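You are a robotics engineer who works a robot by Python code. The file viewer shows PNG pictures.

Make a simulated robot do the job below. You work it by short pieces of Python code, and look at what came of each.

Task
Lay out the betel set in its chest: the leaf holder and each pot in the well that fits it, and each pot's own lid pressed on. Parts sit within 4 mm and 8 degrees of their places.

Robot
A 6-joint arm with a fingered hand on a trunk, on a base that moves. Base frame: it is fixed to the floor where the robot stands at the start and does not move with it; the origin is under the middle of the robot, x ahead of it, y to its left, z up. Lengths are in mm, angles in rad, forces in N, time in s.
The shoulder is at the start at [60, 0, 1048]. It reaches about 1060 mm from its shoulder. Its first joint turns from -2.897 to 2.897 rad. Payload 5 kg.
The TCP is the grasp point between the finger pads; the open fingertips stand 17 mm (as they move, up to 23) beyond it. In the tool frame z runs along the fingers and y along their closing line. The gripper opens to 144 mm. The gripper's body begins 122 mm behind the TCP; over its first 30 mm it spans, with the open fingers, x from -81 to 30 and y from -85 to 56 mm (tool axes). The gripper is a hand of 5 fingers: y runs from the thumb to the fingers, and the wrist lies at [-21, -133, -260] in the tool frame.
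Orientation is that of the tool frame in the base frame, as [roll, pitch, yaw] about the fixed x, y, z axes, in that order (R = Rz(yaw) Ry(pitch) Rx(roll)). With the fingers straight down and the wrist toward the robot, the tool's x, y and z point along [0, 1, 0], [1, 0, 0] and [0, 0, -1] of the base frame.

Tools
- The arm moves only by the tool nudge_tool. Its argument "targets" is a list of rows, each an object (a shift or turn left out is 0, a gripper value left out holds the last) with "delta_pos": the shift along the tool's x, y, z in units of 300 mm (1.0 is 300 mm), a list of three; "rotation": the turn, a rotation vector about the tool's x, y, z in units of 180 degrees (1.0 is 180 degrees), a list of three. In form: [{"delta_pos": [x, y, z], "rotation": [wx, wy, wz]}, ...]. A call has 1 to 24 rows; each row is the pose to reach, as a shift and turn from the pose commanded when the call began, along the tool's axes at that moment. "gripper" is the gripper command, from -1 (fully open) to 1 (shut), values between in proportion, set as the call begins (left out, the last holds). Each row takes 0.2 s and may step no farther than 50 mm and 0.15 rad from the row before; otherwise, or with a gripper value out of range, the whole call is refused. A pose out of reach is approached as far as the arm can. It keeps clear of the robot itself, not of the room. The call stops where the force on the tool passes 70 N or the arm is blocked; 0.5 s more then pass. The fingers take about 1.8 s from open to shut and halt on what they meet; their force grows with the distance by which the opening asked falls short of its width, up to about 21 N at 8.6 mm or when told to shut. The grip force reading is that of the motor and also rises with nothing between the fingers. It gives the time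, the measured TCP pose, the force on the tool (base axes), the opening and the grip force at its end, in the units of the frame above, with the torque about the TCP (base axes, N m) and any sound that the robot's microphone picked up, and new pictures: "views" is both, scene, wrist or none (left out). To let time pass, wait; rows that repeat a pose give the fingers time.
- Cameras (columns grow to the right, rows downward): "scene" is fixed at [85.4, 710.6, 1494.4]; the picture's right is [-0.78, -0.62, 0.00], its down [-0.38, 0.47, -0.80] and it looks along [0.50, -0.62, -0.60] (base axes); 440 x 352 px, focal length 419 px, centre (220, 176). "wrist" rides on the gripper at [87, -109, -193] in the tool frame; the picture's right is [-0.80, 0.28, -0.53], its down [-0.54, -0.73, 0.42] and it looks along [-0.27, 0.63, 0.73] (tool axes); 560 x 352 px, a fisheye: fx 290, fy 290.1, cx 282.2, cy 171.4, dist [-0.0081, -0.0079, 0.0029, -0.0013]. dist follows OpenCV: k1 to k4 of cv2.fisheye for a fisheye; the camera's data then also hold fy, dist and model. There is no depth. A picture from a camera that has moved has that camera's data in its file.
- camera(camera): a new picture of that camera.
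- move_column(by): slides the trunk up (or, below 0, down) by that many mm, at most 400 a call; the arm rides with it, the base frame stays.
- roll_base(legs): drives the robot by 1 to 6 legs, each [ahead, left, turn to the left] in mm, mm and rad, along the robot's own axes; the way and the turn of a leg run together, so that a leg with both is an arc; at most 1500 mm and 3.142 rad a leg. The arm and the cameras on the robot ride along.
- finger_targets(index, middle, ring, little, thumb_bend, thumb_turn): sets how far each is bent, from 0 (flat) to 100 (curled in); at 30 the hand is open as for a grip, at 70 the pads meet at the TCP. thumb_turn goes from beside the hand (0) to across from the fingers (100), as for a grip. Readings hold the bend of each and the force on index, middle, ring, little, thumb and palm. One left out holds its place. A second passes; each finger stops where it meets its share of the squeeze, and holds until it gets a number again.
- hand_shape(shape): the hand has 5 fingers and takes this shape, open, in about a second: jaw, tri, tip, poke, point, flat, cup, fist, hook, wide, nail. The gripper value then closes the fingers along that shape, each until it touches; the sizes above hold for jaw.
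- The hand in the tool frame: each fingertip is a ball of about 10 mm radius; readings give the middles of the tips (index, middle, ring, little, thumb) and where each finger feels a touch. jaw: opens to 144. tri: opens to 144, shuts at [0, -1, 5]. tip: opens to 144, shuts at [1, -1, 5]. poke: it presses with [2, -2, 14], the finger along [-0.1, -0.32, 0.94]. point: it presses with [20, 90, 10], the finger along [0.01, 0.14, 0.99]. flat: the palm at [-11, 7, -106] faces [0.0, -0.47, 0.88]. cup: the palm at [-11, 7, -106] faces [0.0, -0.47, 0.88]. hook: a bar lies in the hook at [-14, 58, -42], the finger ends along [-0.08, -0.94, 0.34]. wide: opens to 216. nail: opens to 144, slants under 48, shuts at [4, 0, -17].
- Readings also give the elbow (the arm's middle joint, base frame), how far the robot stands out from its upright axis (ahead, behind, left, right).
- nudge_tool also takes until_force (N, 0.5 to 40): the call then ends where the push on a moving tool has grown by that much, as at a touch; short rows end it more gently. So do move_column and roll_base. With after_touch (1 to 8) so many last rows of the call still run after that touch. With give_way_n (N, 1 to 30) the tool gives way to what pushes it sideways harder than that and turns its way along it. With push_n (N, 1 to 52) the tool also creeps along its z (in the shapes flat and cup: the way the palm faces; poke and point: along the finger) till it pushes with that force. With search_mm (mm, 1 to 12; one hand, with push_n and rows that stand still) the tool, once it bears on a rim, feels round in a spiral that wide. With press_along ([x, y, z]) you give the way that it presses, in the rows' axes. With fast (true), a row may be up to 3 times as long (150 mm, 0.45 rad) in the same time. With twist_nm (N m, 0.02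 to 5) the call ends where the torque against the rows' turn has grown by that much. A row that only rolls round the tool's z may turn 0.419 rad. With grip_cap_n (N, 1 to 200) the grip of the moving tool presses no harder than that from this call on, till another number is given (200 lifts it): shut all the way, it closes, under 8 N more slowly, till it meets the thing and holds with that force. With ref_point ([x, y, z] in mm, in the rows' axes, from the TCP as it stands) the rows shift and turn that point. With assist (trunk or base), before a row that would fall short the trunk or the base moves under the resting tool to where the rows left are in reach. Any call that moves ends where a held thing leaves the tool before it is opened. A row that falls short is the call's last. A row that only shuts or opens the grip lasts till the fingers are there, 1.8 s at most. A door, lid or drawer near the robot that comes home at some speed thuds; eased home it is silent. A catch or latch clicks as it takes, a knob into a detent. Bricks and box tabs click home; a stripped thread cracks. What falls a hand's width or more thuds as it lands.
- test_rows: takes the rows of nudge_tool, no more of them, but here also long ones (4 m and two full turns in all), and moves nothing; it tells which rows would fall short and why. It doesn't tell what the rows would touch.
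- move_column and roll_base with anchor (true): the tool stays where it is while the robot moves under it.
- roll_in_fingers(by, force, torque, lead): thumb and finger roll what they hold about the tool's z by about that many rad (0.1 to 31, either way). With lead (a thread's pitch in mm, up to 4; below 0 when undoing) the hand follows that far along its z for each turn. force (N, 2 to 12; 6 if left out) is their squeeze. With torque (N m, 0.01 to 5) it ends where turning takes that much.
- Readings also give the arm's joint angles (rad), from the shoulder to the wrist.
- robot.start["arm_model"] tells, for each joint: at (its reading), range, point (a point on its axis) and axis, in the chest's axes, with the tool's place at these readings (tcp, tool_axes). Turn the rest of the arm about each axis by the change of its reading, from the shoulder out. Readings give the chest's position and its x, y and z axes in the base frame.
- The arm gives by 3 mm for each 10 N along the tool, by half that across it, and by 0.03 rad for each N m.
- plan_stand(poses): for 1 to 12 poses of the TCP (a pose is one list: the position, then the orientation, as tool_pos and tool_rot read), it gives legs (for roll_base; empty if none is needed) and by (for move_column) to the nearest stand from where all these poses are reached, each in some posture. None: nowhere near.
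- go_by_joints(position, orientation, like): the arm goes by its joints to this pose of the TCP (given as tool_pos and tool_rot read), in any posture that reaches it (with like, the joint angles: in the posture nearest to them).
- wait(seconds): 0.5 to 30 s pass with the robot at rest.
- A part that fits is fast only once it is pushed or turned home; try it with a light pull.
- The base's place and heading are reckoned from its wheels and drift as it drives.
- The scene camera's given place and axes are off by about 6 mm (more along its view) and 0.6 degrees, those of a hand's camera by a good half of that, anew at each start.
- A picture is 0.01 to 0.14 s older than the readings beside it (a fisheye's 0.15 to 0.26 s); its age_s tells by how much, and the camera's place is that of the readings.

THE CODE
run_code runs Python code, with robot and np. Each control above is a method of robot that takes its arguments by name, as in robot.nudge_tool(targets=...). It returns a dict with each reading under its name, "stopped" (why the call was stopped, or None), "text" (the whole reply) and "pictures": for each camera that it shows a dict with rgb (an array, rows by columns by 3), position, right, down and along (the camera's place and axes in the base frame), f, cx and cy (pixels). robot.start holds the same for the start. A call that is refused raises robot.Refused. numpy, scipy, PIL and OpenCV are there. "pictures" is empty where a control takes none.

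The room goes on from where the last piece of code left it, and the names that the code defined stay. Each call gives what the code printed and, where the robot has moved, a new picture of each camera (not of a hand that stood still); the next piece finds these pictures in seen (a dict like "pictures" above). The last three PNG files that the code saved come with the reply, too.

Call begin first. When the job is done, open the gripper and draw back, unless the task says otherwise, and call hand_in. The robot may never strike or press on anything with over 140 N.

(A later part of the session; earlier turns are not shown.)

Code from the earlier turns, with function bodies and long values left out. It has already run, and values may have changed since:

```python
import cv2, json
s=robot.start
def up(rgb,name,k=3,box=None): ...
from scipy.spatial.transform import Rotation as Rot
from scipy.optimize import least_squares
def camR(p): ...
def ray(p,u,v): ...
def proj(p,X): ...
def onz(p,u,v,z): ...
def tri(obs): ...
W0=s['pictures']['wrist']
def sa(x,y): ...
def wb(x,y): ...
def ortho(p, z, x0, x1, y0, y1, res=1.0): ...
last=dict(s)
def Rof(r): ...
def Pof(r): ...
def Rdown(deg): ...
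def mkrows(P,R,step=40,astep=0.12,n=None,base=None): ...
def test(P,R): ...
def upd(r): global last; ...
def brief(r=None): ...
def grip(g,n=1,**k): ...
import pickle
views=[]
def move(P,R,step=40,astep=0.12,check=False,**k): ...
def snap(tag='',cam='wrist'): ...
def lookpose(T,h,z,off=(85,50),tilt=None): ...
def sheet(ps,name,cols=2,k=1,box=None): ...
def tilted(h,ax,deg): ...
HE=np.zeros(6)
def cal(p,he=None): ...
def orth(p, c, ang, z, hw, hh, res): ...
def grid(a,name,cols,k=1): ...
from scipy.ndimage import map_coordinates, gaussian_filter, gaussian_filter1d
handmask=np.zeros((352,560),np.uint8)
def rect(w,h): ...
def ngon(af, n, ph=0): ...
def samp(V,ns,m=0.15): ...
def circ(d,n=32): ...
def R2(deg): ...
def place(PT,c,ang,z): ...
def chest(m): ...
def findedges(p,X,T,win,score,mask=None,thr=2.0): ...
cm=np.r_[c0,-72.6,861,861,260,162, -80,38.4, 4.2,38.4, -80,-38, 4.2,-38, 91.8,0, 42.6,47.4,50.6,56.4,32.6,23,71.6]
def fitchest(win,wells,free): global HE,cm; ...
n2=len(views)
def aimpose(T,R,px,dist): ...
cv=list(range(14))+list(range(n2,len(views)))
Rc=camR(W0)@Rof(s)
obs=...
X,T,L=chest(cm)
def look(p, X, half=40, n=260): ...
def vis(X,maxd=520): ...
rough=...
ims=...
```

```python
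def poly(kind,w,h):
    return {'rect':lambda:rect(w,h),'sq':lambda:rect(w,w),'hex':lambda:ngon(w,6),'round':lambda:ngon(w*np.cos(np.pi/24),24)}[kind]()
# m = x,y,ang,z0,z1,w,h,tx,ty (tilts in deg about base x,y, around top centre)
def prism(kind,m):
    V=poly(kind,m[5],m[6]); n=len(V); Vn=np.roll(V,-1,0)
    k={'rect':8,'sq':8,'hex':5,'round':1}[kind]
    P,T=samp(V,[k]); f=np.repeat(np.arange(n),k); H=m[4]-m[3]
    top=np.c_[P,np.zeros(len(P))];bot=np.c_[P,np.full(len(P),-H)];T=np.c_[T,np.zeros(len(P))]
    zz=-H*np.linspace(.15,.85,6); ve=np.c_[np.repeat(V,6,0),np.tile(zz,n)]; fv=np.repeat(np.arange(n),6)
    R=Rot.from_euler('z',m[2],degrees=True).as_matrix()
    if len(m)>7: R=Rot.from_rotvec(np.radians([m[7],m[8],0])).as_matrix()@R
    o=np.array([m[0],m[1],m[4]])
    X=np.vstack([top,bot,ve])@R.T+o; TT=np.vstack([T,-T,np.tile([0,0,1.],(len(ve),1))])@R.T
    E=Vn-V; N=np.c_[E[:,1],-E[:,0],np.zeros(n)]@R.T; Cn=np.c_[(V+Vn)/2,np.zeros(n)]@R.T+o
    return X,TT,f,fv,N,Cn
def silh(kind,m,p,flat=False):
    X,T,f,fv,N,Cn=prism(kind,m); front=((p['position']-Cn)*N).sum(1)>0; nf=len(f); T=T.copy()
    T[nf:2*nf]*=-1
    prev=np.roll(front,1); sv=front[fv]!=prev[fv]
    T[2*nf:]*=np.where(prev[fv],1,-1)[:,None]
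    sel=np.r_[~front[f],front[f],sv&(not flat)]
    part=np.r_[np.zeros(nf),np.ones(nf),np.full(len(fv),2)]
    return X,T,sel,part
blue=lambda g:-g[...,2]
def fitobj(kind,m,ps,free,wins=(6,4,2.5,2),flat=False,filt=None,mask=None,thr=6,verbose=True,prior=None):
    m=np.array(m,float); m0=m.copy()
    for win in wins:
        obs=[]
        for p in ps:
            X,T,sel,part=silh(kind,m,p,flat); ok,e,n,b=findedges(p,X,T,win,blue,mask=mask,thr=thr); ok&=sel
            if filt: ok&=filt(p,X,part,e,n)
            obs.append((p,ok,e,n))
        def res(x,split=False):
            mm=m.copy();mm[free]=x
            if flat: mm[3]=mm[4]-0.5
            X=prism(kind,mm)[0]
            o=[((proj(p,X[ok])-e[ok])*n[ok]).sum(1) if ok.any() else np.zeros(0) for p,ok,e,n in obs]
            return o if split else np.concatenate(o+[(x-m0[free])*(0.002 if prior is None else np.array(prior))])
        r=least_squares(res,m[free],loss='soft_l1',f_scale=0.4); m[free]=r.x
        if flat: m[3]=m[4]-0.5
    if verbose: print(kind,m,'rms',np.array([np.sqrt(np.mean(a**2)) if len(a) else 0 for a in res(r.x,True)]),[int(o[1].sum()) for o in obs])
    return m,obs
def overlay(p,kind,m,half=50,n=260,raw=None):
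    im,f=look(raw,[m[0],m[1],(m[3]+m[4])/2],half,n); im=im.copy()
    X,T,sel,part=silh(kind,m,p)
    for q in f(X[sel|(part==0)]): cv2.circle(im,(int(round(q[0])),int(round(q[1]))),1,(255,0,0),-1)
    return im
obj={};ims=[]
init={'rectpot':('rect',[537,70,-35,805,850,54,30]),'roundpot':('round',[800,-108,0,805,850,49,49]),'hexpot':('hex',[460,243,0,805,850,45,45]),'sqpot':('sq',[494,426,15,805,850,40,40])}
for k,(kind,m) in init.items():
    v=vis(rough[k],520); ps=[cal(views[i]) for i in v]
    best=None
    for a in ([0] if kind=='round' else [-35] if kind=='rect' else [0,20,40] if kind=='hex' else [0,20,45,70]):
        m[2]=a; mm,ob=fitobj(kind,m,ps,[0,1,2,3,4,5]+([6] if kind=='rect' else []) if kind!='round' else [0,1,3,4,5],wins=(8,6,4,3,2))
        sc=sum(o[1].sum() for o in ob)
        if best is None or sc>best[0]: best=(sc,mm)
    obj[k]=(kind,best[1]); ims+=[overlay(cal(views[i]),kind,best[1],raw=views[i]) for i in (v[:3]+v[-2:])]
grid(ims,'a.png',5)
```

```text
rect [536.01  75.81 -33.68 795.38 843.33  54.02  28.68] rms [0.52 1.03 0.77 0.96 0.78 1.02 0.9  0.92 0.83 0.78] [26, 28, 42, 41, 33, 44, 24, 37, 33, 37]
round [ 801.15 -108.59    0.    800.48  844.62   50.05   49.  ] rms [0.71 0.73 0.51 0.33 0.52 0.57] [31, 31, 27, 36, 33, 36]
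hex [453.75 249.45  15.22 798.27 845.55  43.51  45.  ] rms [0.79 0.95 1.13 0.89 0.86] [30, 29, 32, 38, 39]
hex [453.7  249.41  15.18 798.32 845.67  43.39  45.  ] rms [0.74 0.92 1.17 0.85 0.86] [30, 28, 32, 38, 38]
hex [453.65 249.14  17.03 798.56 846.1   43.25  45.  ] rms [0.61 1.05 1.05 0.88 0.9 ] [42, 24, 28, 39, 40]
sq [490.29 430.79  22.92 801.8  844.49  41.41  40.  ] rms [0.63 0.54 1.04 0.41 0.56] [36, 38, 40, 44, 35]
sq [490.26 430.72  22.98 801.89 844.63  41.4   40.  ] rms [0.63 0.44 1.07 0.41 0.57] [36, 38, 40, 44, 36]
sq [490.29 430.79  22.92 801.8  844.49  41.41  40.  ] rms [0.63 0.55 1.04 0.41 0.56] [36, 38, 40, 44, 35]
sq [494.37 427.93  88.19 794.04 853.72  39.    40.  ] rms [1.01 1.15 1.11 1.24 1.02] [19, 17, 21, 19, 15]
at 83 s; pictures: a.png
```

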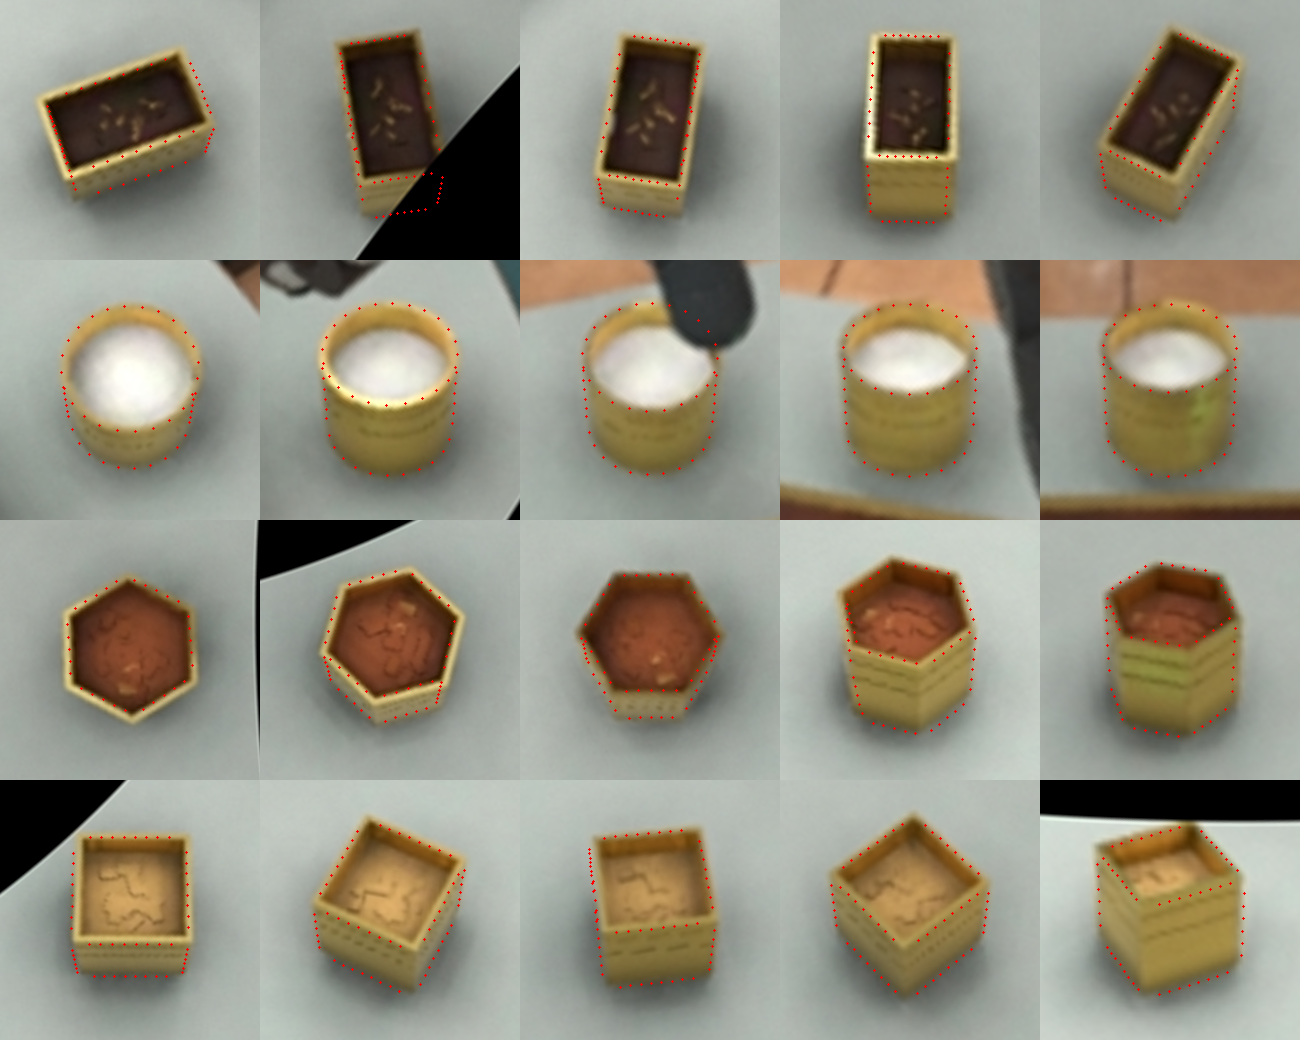

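```python
blue=lambda g:g[...,0]-g[...,2]
ims=[]
for k,(kind,m) in list(obj.items()):
    v=vis(rough[k],480); ps=[cal(views[i]) for i in v]
    mm,ob=fitobj(kind,m,ps,[0,1,2,3,4,5]+([6] if kind=='rect' else []) if kind!='round' else [0,1,3,4,5],wins=(4,3,2,2))
    obj[k]=(kind,mm); ims+=[overlay(cal(views[i]),kind,mm,raw=views[i]) for i in (v[:3]+v[-2:])]
k='leaf';v=vis(rough[k],460); ps=[cal(views[i]) for i in v]
mm,ob=fitobj('rect',[922,105,62,803,855,71,21],ps,[0,1,2,3,4,5,6],wins=(8,6,4,3,2),filt=lambda p,X,part,e,n:part>0)
obj[k]=('rect',mm); ims+=[overlay(cal(views[i]),'rect',mm,60,raw=views[i]) for i in (v[:3]+v[-2:])]
grid(ims,'a.png',5)
ims=[]
for k,kind,m in [('rectlid','rect',[572,-92,45,809,810,56,32]),('roundlid','round',[972,10,0,809,810,50,50]),('sqlid','sq',[683,423,20,809,810,42,42]),('hexlid','hex',[587,346,0,809,810,47,47])]:
    v=vis(rough[k],480); ps=[cal(views[i]) for i in v]; best=None
    for a in ([0] if kind=='round' else [30,45,60] if kind=='rect' else [0,20,40] if kind=='hex' else [0,20,45,70]):
        m[2]=a; mm,ob=fitobj(kind,m,ps,[0,1,2,4,5]+([6] if kind=='rect' else []) if kind!='round' else [0,1,4,5],wins=(8,6,4,3,2),flat=True,verbose=False)
        sc=sum(o[1].sum() for o in ob)
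        if best is None or sc>best[0]: best=(sc,mm)
    mm,ob=fitobj(kind,best[1],ps,[0,1,2,4,5]+([6] if kind=='rect' else []) if kind!='round' else [0,1,4,5],wins=(2,2),flat=True)
    obj[k]=(kind,mm); ims+=[overlay(cal(views[i]),kind,mm,40,raw=views[i]) for i in (v[:3]+v[-2:])]
grid(ims,'b.png',5)
```

```text
rect [535.8   75.81 -31.98 803.27 846.61  56.09  31.78] rms [1.31 0.24 0.63 0.31 0.72 0.68 0.94 0.96 0.92 0.41] [41, 28, 44, 44, 36, 44, 42, 40, 44, 44]
round [ 800.67 -108.56    0.    801.39  845.82   49.25   49.  ] rms [0.72 0.4  0.36 0.28] [35, 29, 27, 36]
hex [453.28 249.92  15.2  802.15 844.52  46.48  45.  ] rms [0.8  0.53 0.78 0.85 0.95] [30, 42, 37, 42, 39]
sq [491.04 432.24  22.16 801.92 844.48  41.64  40.  ] rms [0.28 0.32 0.27 0.37] [44, 44, 44, 44]
rect [915.85 112.85  60.59 801.39 780.41  72.14  22.74] rms [0.78 0.48 0.55 0.49 0.85 0.36 0.57 0.69] [14, 20, 20, 19, 20, 20, 14, 20]
rect [579.26 -93.63  45.4  807.39 807.89  56.21  32.81] rms [0.31 0.42 0.22] [32, 32, 30]
round [969.8   12.14   0.   804.34 804.84  51.34  50.  ] rms [0.3  0.71 0.5  0.34] [24, 14, 24, 24]
sq [683.04 426.17 -23.9  803.38 803.88  43.16  42.  ] rms [0.22 0.38 0.53 0.54 0.73] [31, 32, 24, 31, 32]
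hex [581.89 349.31  13.19 805.15 805.65  47.56  47.  ] rms [0.16 0.16 0.62 0.22 0.54 0.83] [30, 30, 30, 30, 30, 28]
at 83 s; pictures: a.png, b.png
```

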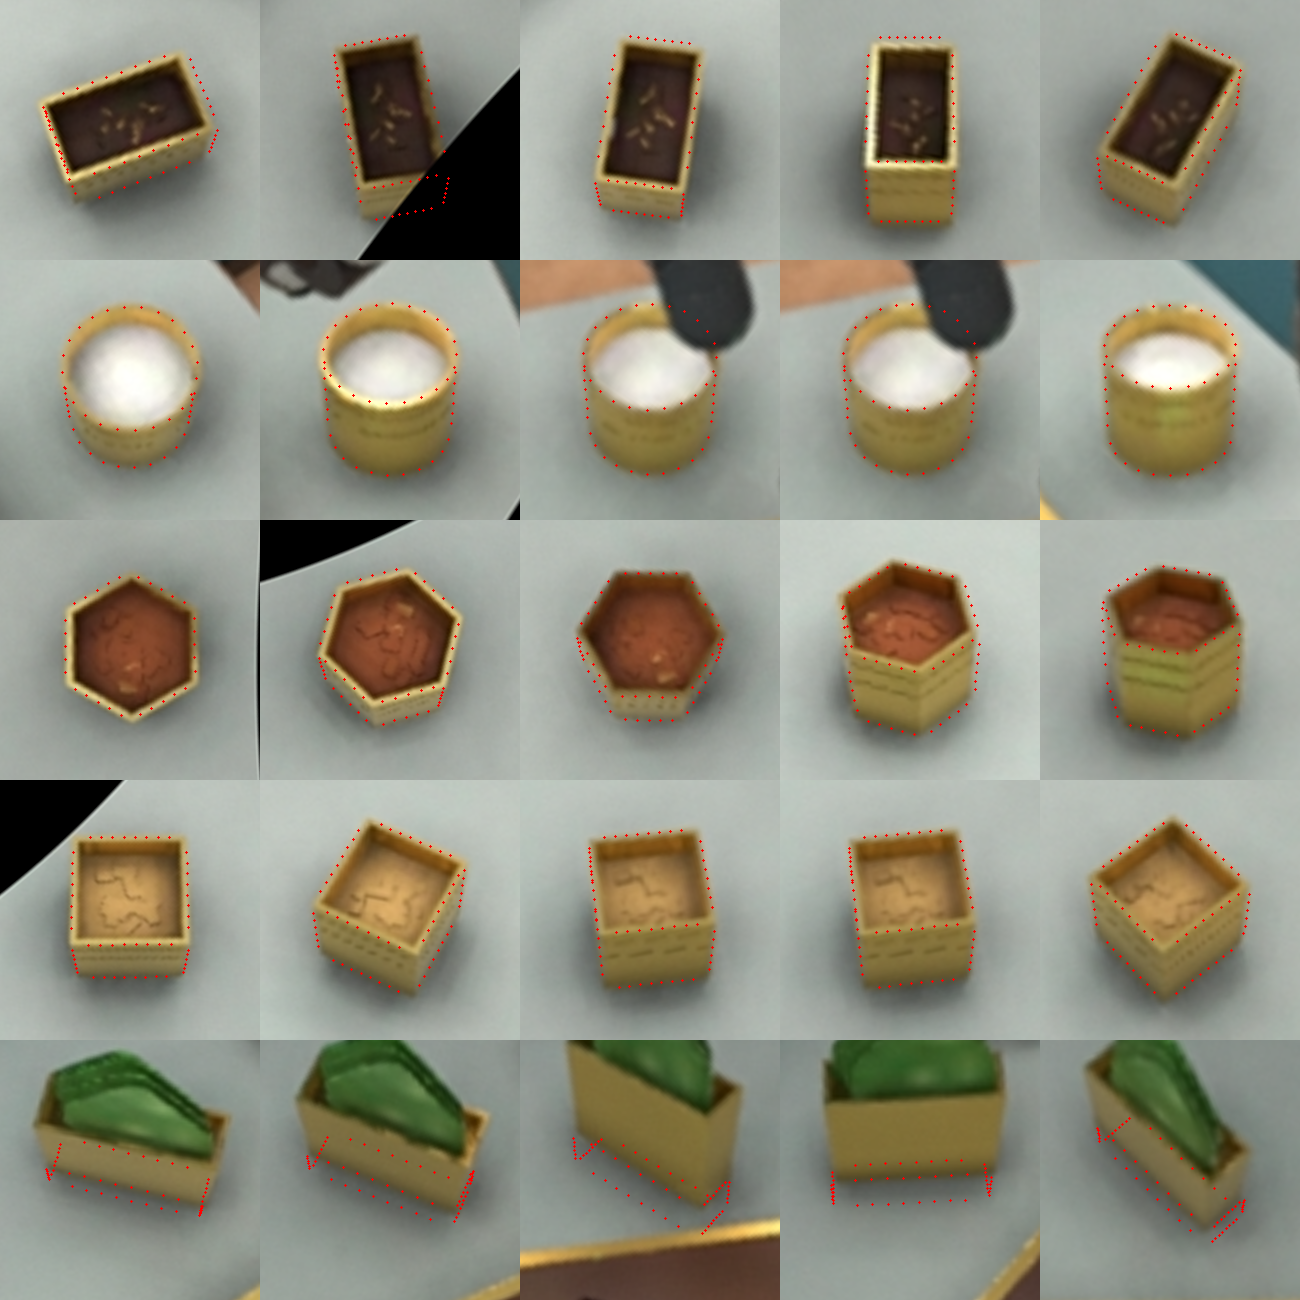

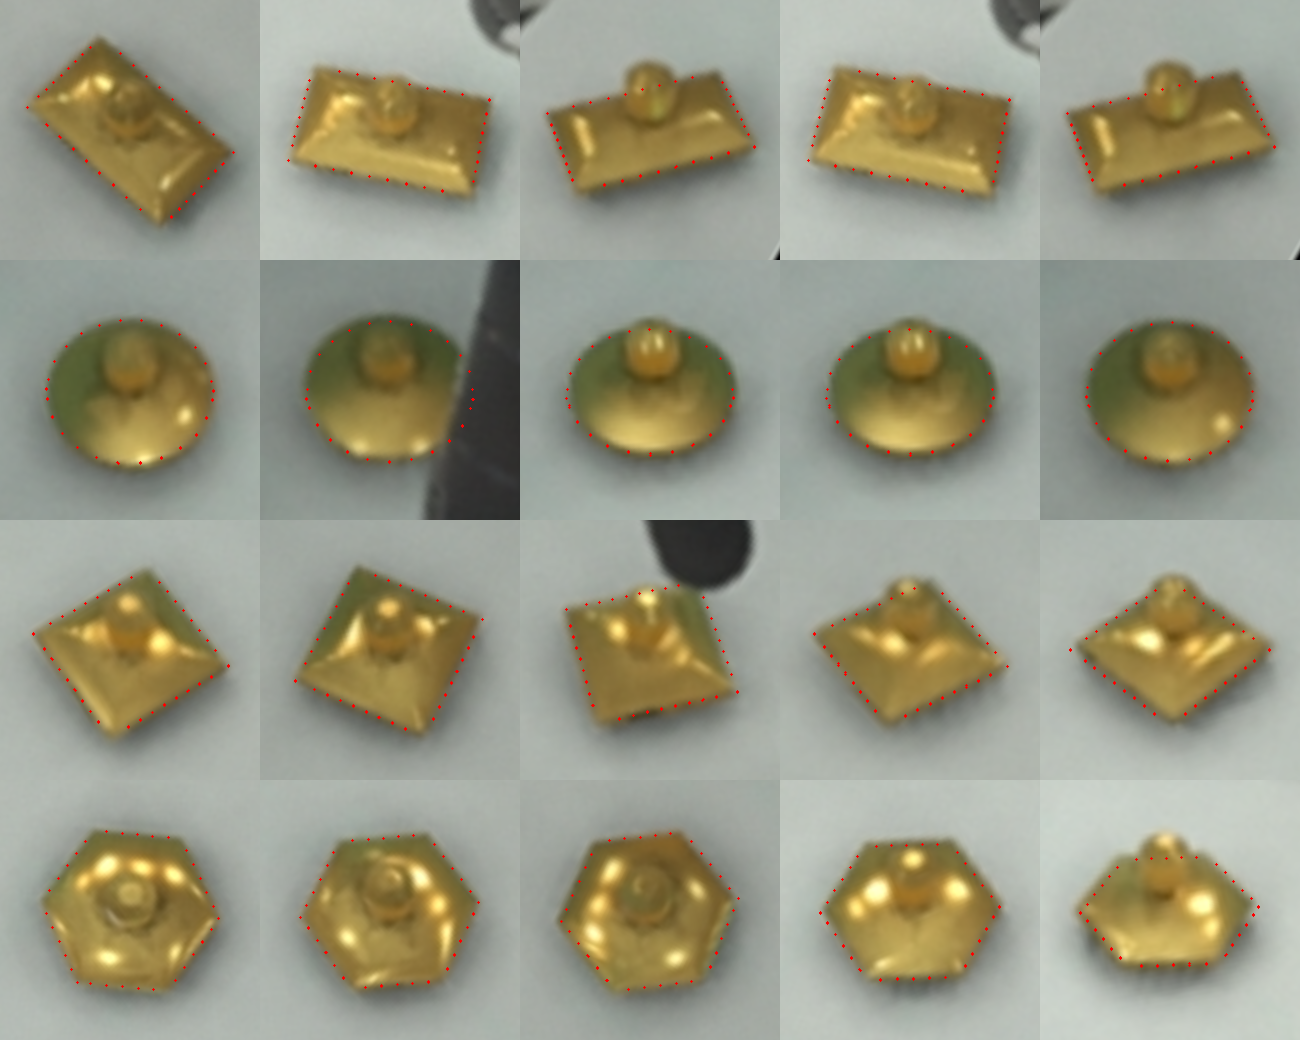

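```python
def refcam(p,use=None,mask=None,wins=(3,2,1.5),verbose=False,excl=None):
    q=cal(p); X,T,L=chest(cm); x=np.zeros(6)
    def score(g):
        o=np.linalg.norm(g,axis=2); o[L==0]=-(g[L==0][...,1]); return o
    for k,win in enumerate(wins):
        ok,e,n,b=findedges(cal(q,x),X,T,win,score,mask=mask)
        ok&=np.where(L==0,b>8,np.isin(L,use if use is not None else [1,2,3,4,5])&(k>0))
        if excl is not None: ok&=~excl(q,X)
        def res(y): return np.r_[((proj(cal(q,y*[.001,.001,.001,1,1,1]),X[ok])-e[ok])*n[ok]).sum(1),y*[.25,.25,.25,.7,.7,.7]]
        r=least_squares(res,x/[.001,.001,.001,1,1,1],loss='soft_l1',f_scale=.4); x=r.x*[.001,.001,.001,1,1,1]
    if verbose: print('refcam',r.x,'n',ok.sum(),'rms %.2f'%np.sqrt(np.mean(r.fun[:-6]**2)))
    return cal(q,x)
rv={i:refcam(views[i],verbose=i<6) for i in cv}
X,T,L=chest(cm)
ds=np.arange(8,32,0.5); tot=np.zeros((5,len(ds)))
for i in [0,3,4,5,6,20,22,24,13,10]:
    p=rv[i]; Nin=np.c_[-T[:,1],T[:,0],0*T[:,0]]; d=p['position']-X; d/=d[:,2:3]
    sel=((d*Nin).sum(1)>0.3)&(L>0)
    img=p['rgb'][...,0].astype(float)
    for w in range(5):
        ss=sel&(L==w+1)
        if not ss.any(): continue
        for j,dd in enumerate(ds):
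            a=proj(p,X[ss]-[0,0,dd-1]);b=proj(p,X[ss]-[0,0,dd+1])
            tot[w,j]+=(map_coordinates(img,b.T[::-1],order=1)-map_coordinates(img,a.T[::-1],order=1)).sum()
print('depth',ds[tot.argmax(1)])
k='leaf';v=vis(rough[k],460); ps=[rv[i] for i in v if i in rv]
mm,ob=fitobj('rect',[915.8,112.8,60.6,801.5,855,72,22],ps,[0,1,2,3,5,6],wins=(3,2,2),filt=lambda p,X,part,e,n:part>0)
obj[k]=('rect',mm)
ims=[]
for i in v[:8]:
    im,f=look(views[i],[916,113,850],70,380); im=im.copy()
    V=rect(72,22)@R2(60.6).T+mm[:2]
    for z,c in [(801.5,(255,0,0)),(850,(0,0,255)),(860,(255,0,255))]:
        for q in f(np.c_[V,np.full(4,z)]): cv2.circle(im,(int(q[0]),int(q[1])),2,c,-1)
    for z in (880,890,900,910):
        q=f(np.array([[mm[0],mm[1],z]]))[0]; cv2.circle(im,(int(q[0]),int(q[1])),2,(255,255,255),-1)
    ims.append(im)
grid(ims,'a.png',4)
ims=[]
for k in ['rectlid','roundlid','sqlid','hexlid']:
    m=obj[k][1]
    for i in vis(rough[k],600)[-4:]:
        im,f=look(views[i],[m[0],m[1],815],35,350); im=im.copy()
        for z in (805,815,820,825,830,835):
            q=f(np.array([[m[0],m[1],z]]))[0]; cv2.circle(im,(int(q[0]),int(q[1])),2,(255,0,0) if z!=825 else (0,0,255),-1)
        ims.append(im)
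grid(ims,'b.png',4)
```

```text
refcam [-0.72  0.36 -0.21  0.13 -1.68 -0.2 ] n 282 rms 0.16
refcam [-2.06 -0.28  1.67  0.35 -0.11  1.25] n 282 rms 0.16
refcam [-3.4  -2.    0.57  0.99 -0.82  0.13] n 287 rms 0.23
refcam [-1.75  0.58 -1.72  0.53 -0.41  1.06] n 270 rms 0.17
refcam [-1.6   0.3  -0.73 -0.05 -0.95  0.59] n 276 rms 0.20
refcam [-1.52 -2.12 -1.99 -0.25 -0.79 -0.03] n 255 rms 0.22
depth [17.  17.  17.5 17.5 17. ]
rect [914.78 112.51  60.9  801.75 855.    71.52  21.61] rms [0.47 0.62 0.25 0.26 0.22 0.24 0.49 0.23] [20, 28, 28, 27, 28, 28, 20, 28]
at 83 s; pictures: a.png, b.png
```

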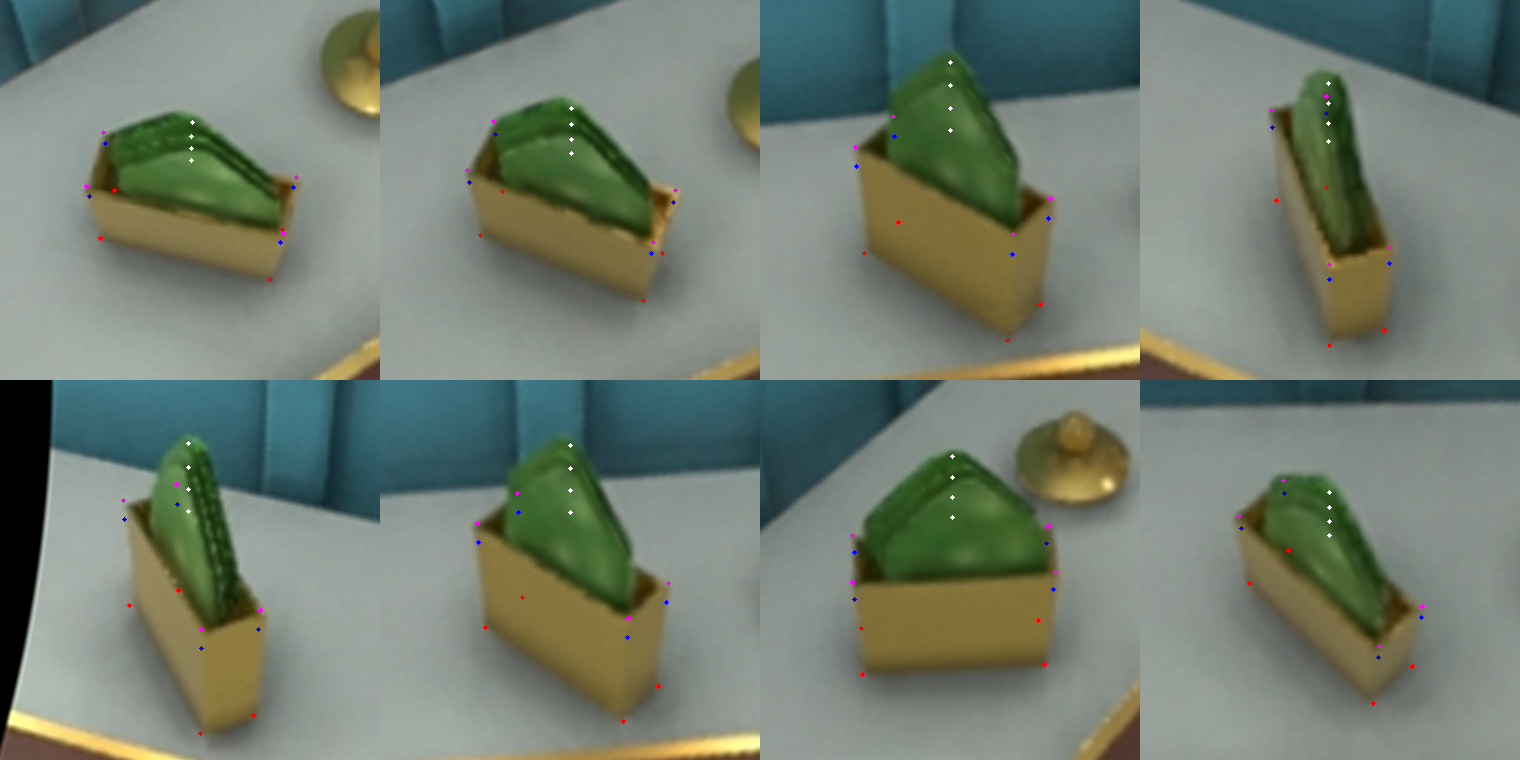

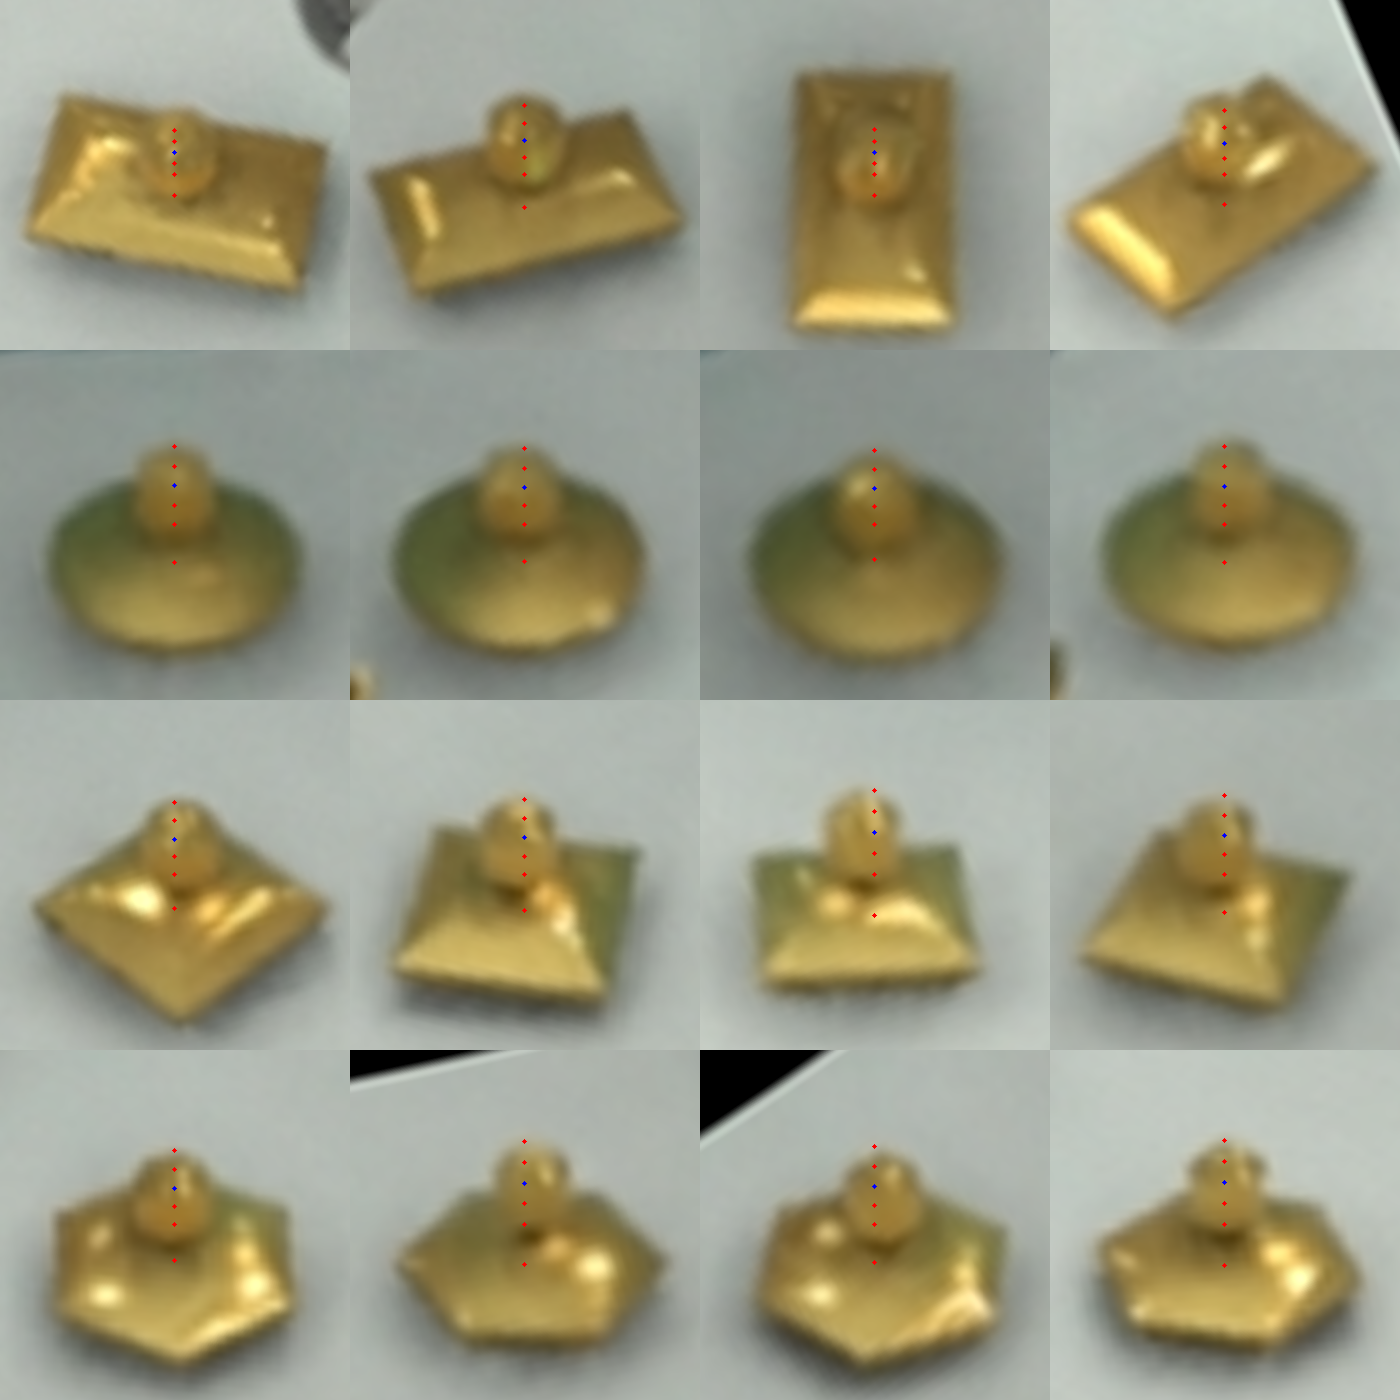

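```python
TZ=801.5; CZ=851.0; WZ=834.0
obj['leaf'][1][4]=860.3
wc=cm[7:17].reshape(5,2)@R2(cm[2]).T+cm[:2]; well=dict(zip(['sq','hex','round','rect','leaf'],wc)); CA=cm[2]; print(well,CA)
def gop(mm): return 1-mm/72.
def gpose(xy,h,z):
    R=Rdown(h); return np.array([xy[0],xy[1],z])+R[:,1]*0.7,R
def both(name,p=None,X=None,half=70):
    p=p or views[-1]; up(p['rgb'],name,4,(170,140,400,352))
move([740,0,1020],Rdown(0))
upd(robot.hand_shape(shape='tri')); grip(gop(50),2)
m=obj['leaf'][1]
P,R=gpose(m[:2],m[2]-90,1000); move(P,R,check=True)
P,R=gpose(m[:2],m[2]-90,945); move(P,R,step=20)
p=snap('hover'); brief(); print(P,last['fingertips'])
q=refcam(p,verbose=True)
mm,ob=fitobj('rect',m,[cal(p)],[0,1,2],wins=(3,2),filt=lambda p,X,part,e,n:part>0)
both('a.png')
```

```text
{'sq': array([753.11, 192.35]), 'hex': array([778.7 , 110.61]), 'round': array([678.84, 168.98]), 'rect': array([704.63,  87.19]), 'leaf': array([768.77,  13.1 ])} -72.49207993380186
NOT REACH would fall short: row 1 (row 1: the arm is stretched; short by 6.0 mm and 0.017 rad; the last pose is in reach with the trunk moved by 50.0 mm; with assist the robot looks for a place from which the rows are in reach)
fingertips at the last pose, as now bent (base frame): [[952.0, 105.0, 995.0], [941.0, 84.0, 995.0], [890.0, 86.0, 1079.0], [881.0, 72.0, 1088.0], [885.0, 129.0, 996.0]]
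pos [917.9, 111.8, 946.6] rot [-3.141, -0.001, 1.062] F [0.7, -0.7, -1.0] T [-0.02, 0.01, -0.02] open 49.4 gf 0.1 ff [0.0, 0.1, 0.0, 0.0, 0.0, 0.0] stopped None
[915.39 112.17 945.  ] [[11.9, 33.8, 5.4], [-11.8, 35.0, 6.2], [-34.0, -9.5, -77.9], [-52.1, -11.6, -86.4], [-0.2, -36.5, 3.4]]
refcam [ 0.61 -0.44 -0.09 -0.1  -0.15  0.08] n 17 rms 0.08
rect [914.17 111.9   60.32 801.75 860.3   71.52  21.61] rms [0.32] [23]
at 93 s; pictures: scene, wrist, a.png
```

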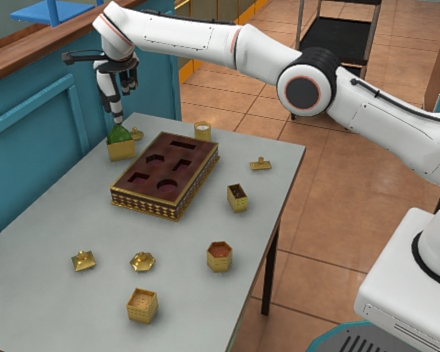

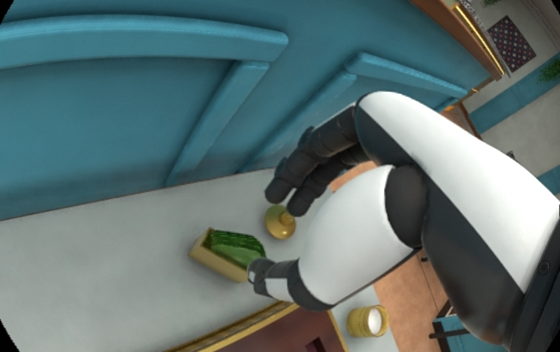

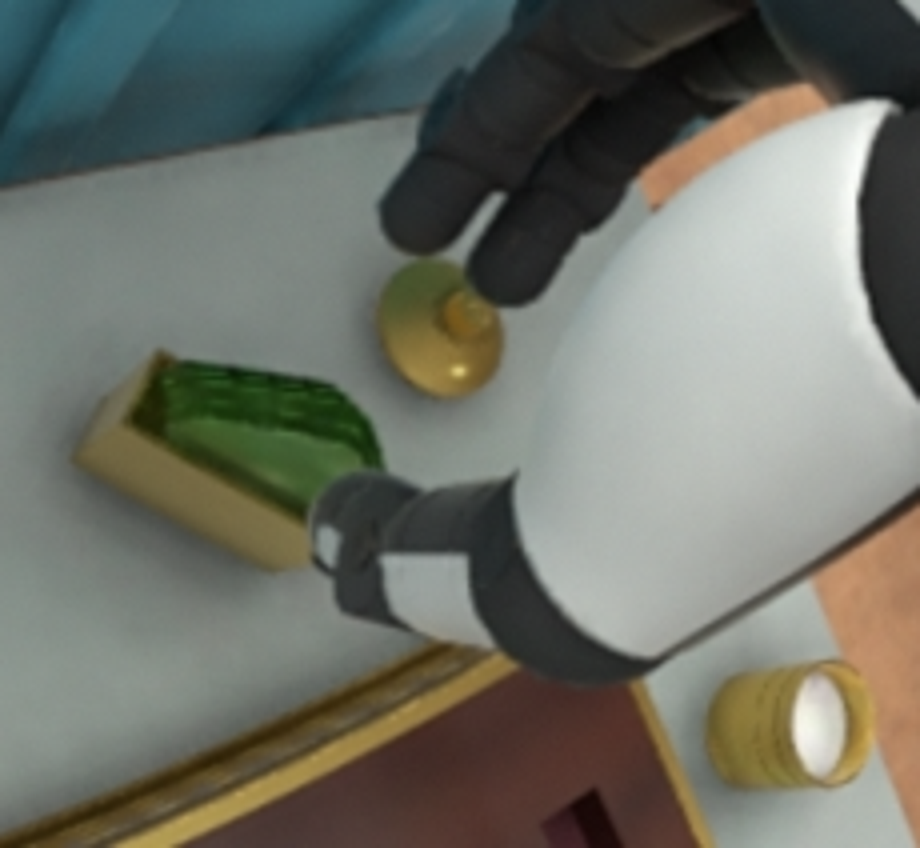

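```python
_move=move
def move(P,R,step=40,astep=0.12,check=True,**k):
    r=_move(P,R,step,astep,check,**k)
    if r is None: raise RuntimeError('not reachable')
    return r
upd(robot.move_column(by=80)); brief(); print(last['chest position'])
P,R=gpose(m[:2],m[2]-90,935); move(P,R,step=30); brief()
P,R=gpose(m[:2],m[2]-90,880); move(P,R,step=10,until_force=4); brief()
P,R=gpose(m[:2],m[2]-90,851); move(P,R,step=10,until_force=4)
p=snap('pre'); brief(); print(P,last['fingertips'])
mm,ob=fitobj('rect',m,[cal(p)],[0,1,2],wins=(3,2),filt=lambda p,X,part,e,n:part>0)
both('a.png')
```

```text
pos [916.7, 112.1, 1025.9] rot [-3.141, -0.001, 1.062] F [-0.3, -0.9, -0.4] T [0.02, 0.0, 0.0] open 49.4 gf 0.1 ff [0.1, 0.0, 0.0, 0.0, 0.0, 0.0] stopped None
[0.9, 0.4, 1124.4]
pos [914.5, 110.8, 934.8] rot [-3.141, -0.001, 1.063] F [0.0, 0.4, 0.6] T [-0.01, -0.01, 0.0] open 49.4 gf 0.0 ff [0.0, 0.0, 0.0, 0.0, 0.0, 0.2] stopped None
pos [917.1, 112.5, 880.0] rot [-3.141, -0.001, 1.063] F [-0.5, 0.3, 0.4] T [0.02, -0.01, 0.0] open 49.4 gf 0.2 ff [0.0, 0.0, 0.0, 0.0, 0.0, 0.0] stopped None
pos [914.9, 111.7, 851.9] rot [3.135, 0.006, 1.064] F [0.4, 0.3, 0.4] T [-0.03, 0.01, -0.01] open 49.4 gf 0.0 ff [0.1, 0.0, 0.1, 0.0, 0.0, 0.1] stopped None
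[915.39 112.17 851.  ] [[11.9, 33.8, 5.4], [-11.8, 35.0, 6.2], [-34.0, -9.5, -77.9], [-52.1, -11.6, -86.4], [-0.2, -36.5, 3.4]]
rect [915.86 111.76  62.03 801.75 860.3   71.52  21.61] rms [0.42] [17]
at 101 s; pictures: scene, wrist, a.png
```

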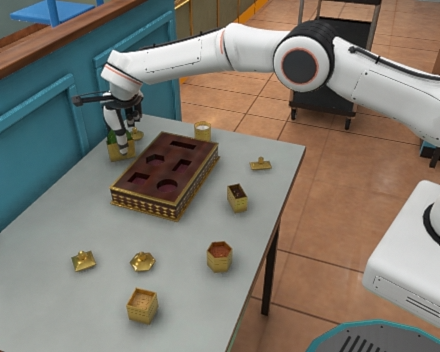

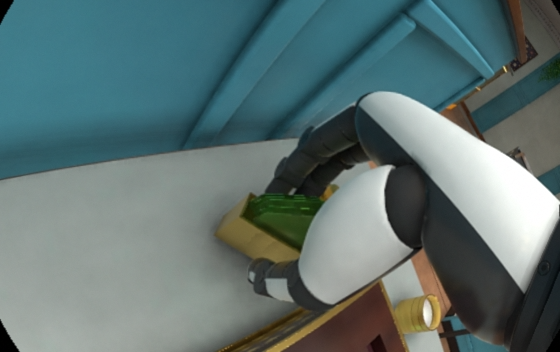

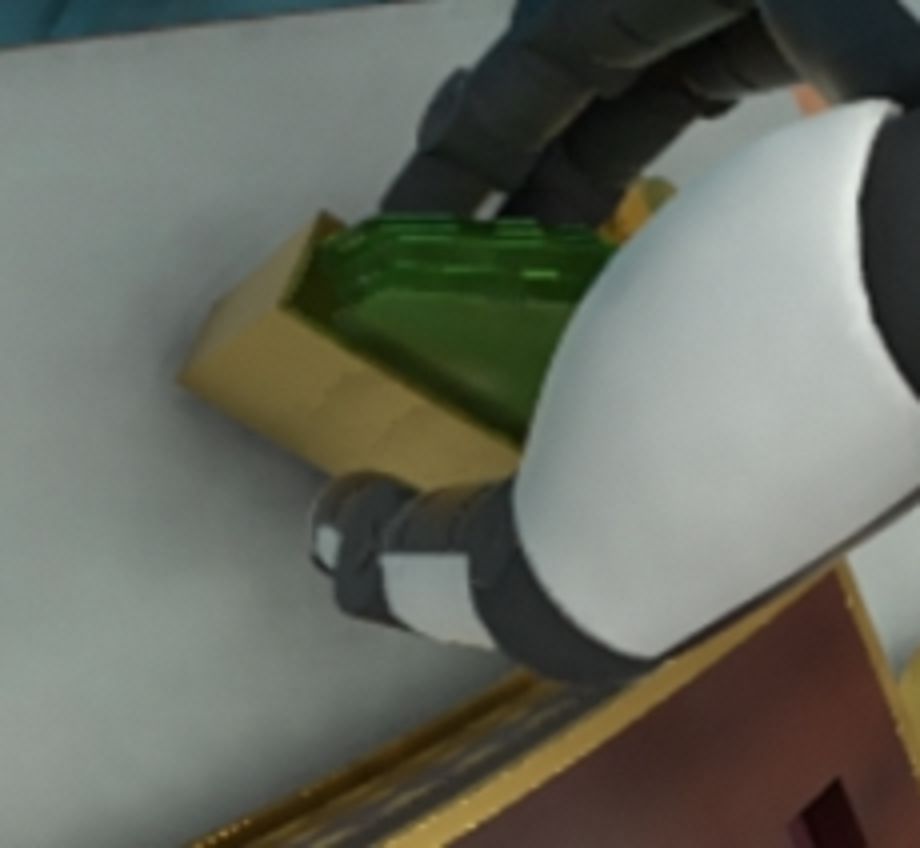

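```python
grip(gop(30),2); brief()
grip(1,3,grip_cap_n=6); brief(); print(last['fingertips'])
grip(1,3,grip_cap_n=14); brief(); print(last['text'])
p=snap('grip')
mm,ob=fitobj('rect',m,[cal(p)],[0,1,2],wins=(3,2),filt=lambda p,X,part,e,n:part>0)
both('a.png')
```

```text
pos [914.9, 111.7, 851.9] rot [3.135, 0.006, 1.064] F [-0.2, -1.0, 0.1] T [0.0, 0.04, -0.03] open 30.2 gf 0.1 ff [0.0, 0.0, 0.0, 0.0, 0.0, 0.0] stopped None
pos [914.9, 111.6, 851.7] rot [3.135, 0.006, 1.063] F [-0.1, 0.4, -0.4] T [-0.04, -0.03, 0.02] open 22.4 gf 6.0 ff [2.3, 2.8, 0.1, 0.0, 5.2, 0.1] stopped None
[[13.3, 21.2, 4.5], [-11.7, 19.8, 4.5], [-35.2, -8.9, -89.0], [-52.2, -9.3, -97.1], [0.4, -19.9, 4.4]]
pos [915.0, 111.6, 851.8] rot [3.135, 0.006, 1.06] F [0.0, -0.5, -0.7] T [0.0, -0.01, 0.01] open 19.3 gf 13.6 ff [6.1, 6.1, 0.0, 0.0, 12.3, 0.1] stopped None
clock: 104.6
tool_pos: [915.0, 111.6, 851.8]
tool_rot: [3.135, 0.006, 1.06]
contact_force: [0.0, -0.5, -0.7]
mean force: [0.03, -0.14, 0.07]
ft_torque: [0.0, -0.01, 0.01]
opening: 19.3
grip_force: 13.6
shape: tri
bend: [65.0, 65.0, 100.0, 100.0, 65.0, 100.0]
finger forces: [6.1, 6.1, 0.0, 0.0, 12.3, 0.1]
fingertips: [[13.2, 20.3, 4.9], [-11.7, 19.8, 4.5], [-34.5, -8.1, -92.9], [-53.5, -6.6, -99.8], [0.4, -19.9, 4.4]]
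touch: [[11.7, 12.2, 5.4], [-11.4, 12.7, 4.5], -, -, [-0.4, -11.7, 4.1]]
joint angles: [-0.216, 1.199, 0.0, 0.723, -0.848, 0.929, 0.813]
elbow: [393.5, 73.3, 1214.9]
joints allow a turn about the tool's z of: [0.175, -1.222]
trunk travel left (down, up): [-537.0, 53.0]
robot x, y, heading: [3.0, -1.3, -0.002]
stands out: [981.0, 319.0, 319.0, 319.0]
chest position: [0.9, 0.4, 1124.5]
chest axes: [[1.0, 0.0, -0.0021], [0.0, 1.0, -0.0008], [0.0021, 0.0008, 1.0]]
rect [916.7  111.46  63.88 801.75 860.3   71.52  21.61] rms [0.61] [17]
at 105 s; pictures: scene, wrist, a.png
```

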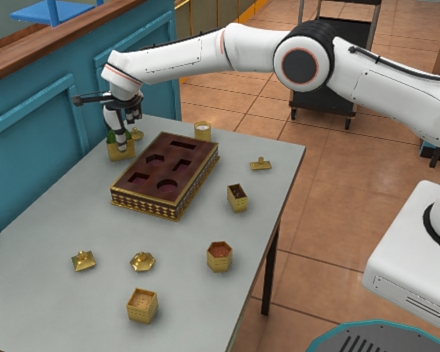

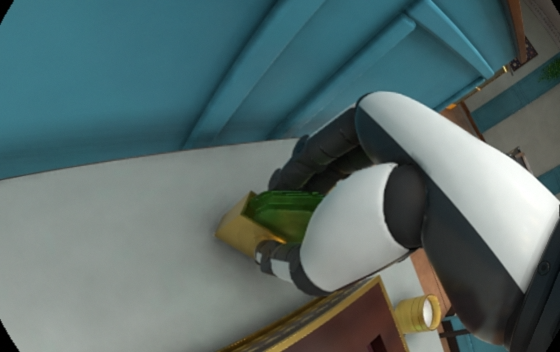

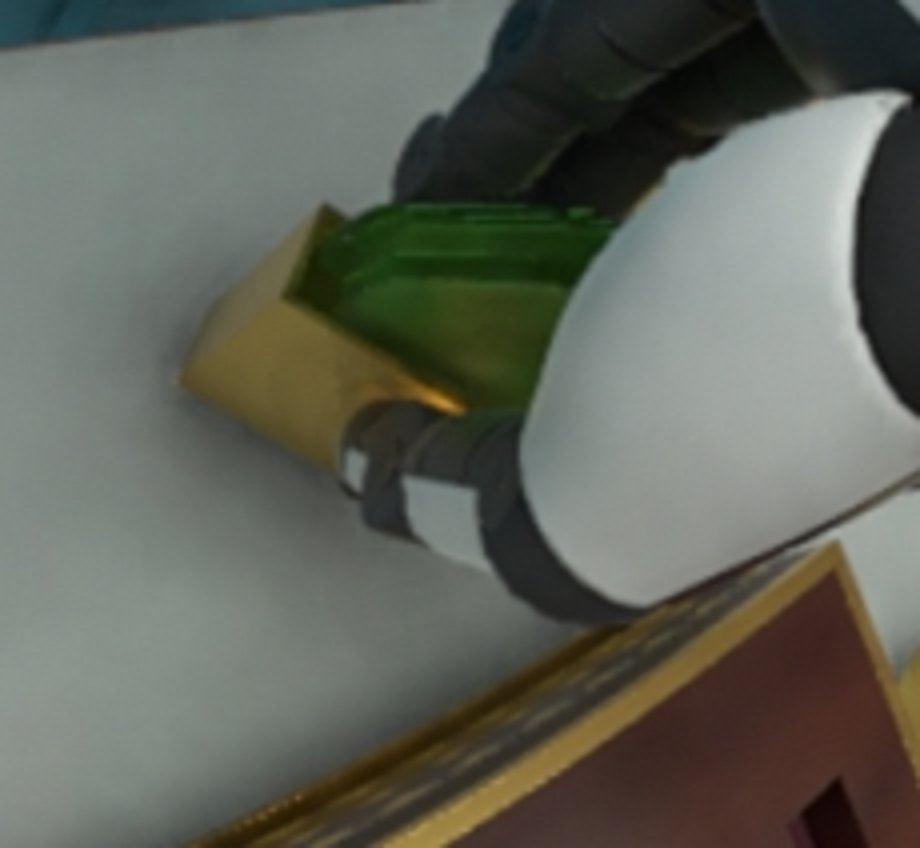

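```python
pg=views[-1]; ppre=views[-2]
P,R=gpose(m[:2],m[2]-90,865); move(P,R,step=5); brief()
P,R=gpose(m[:2],m[2]-90,925); move(P,R,step=15)
p=snap('lift'); brief(); print(last['mean force'],last['fingertips'],last['touch'])
sheet([ppre,pg,p],'a.png',3,5,(205,175,315,290))
```

```text
pos [916.2, 110.7, 864.1] rot [3.138, -0.004, 1.063] F [-0.4, 0.9, -1.2] T [-0.01, -0.03, 0.02] open 19.3 gf 14.2 ff [6.0, 6.3, 0.0, 0.0, 12.0, 0.1] stopped None
pos [915.3, 115.0, 926.3] rot [-3.13, 0.004, 1.063] F [-0.3, 1.2, -1.5] T [-0.02, 0.05, -0.02] open 19.4 gf 13.9 ff [6.1, 6.1, 0.0, 0.0, 12.1, 0.0] stopped None
[0.34, -0.05, -1.02] [[13.2, 20.3, 4.9], [-11.7, 19.8, 4.5], [-34.5, -8.1, -92.9], [-53.5, -6.6, -99.8], [0.4, -19.9, 4.4]] [[13.2, 11.8, 4.8], [-12.0, 11.6, 5.0], None, None, [0.0, -10.9, 4.4]]
at 108 s; pictures: scene, wrist, a.png
```

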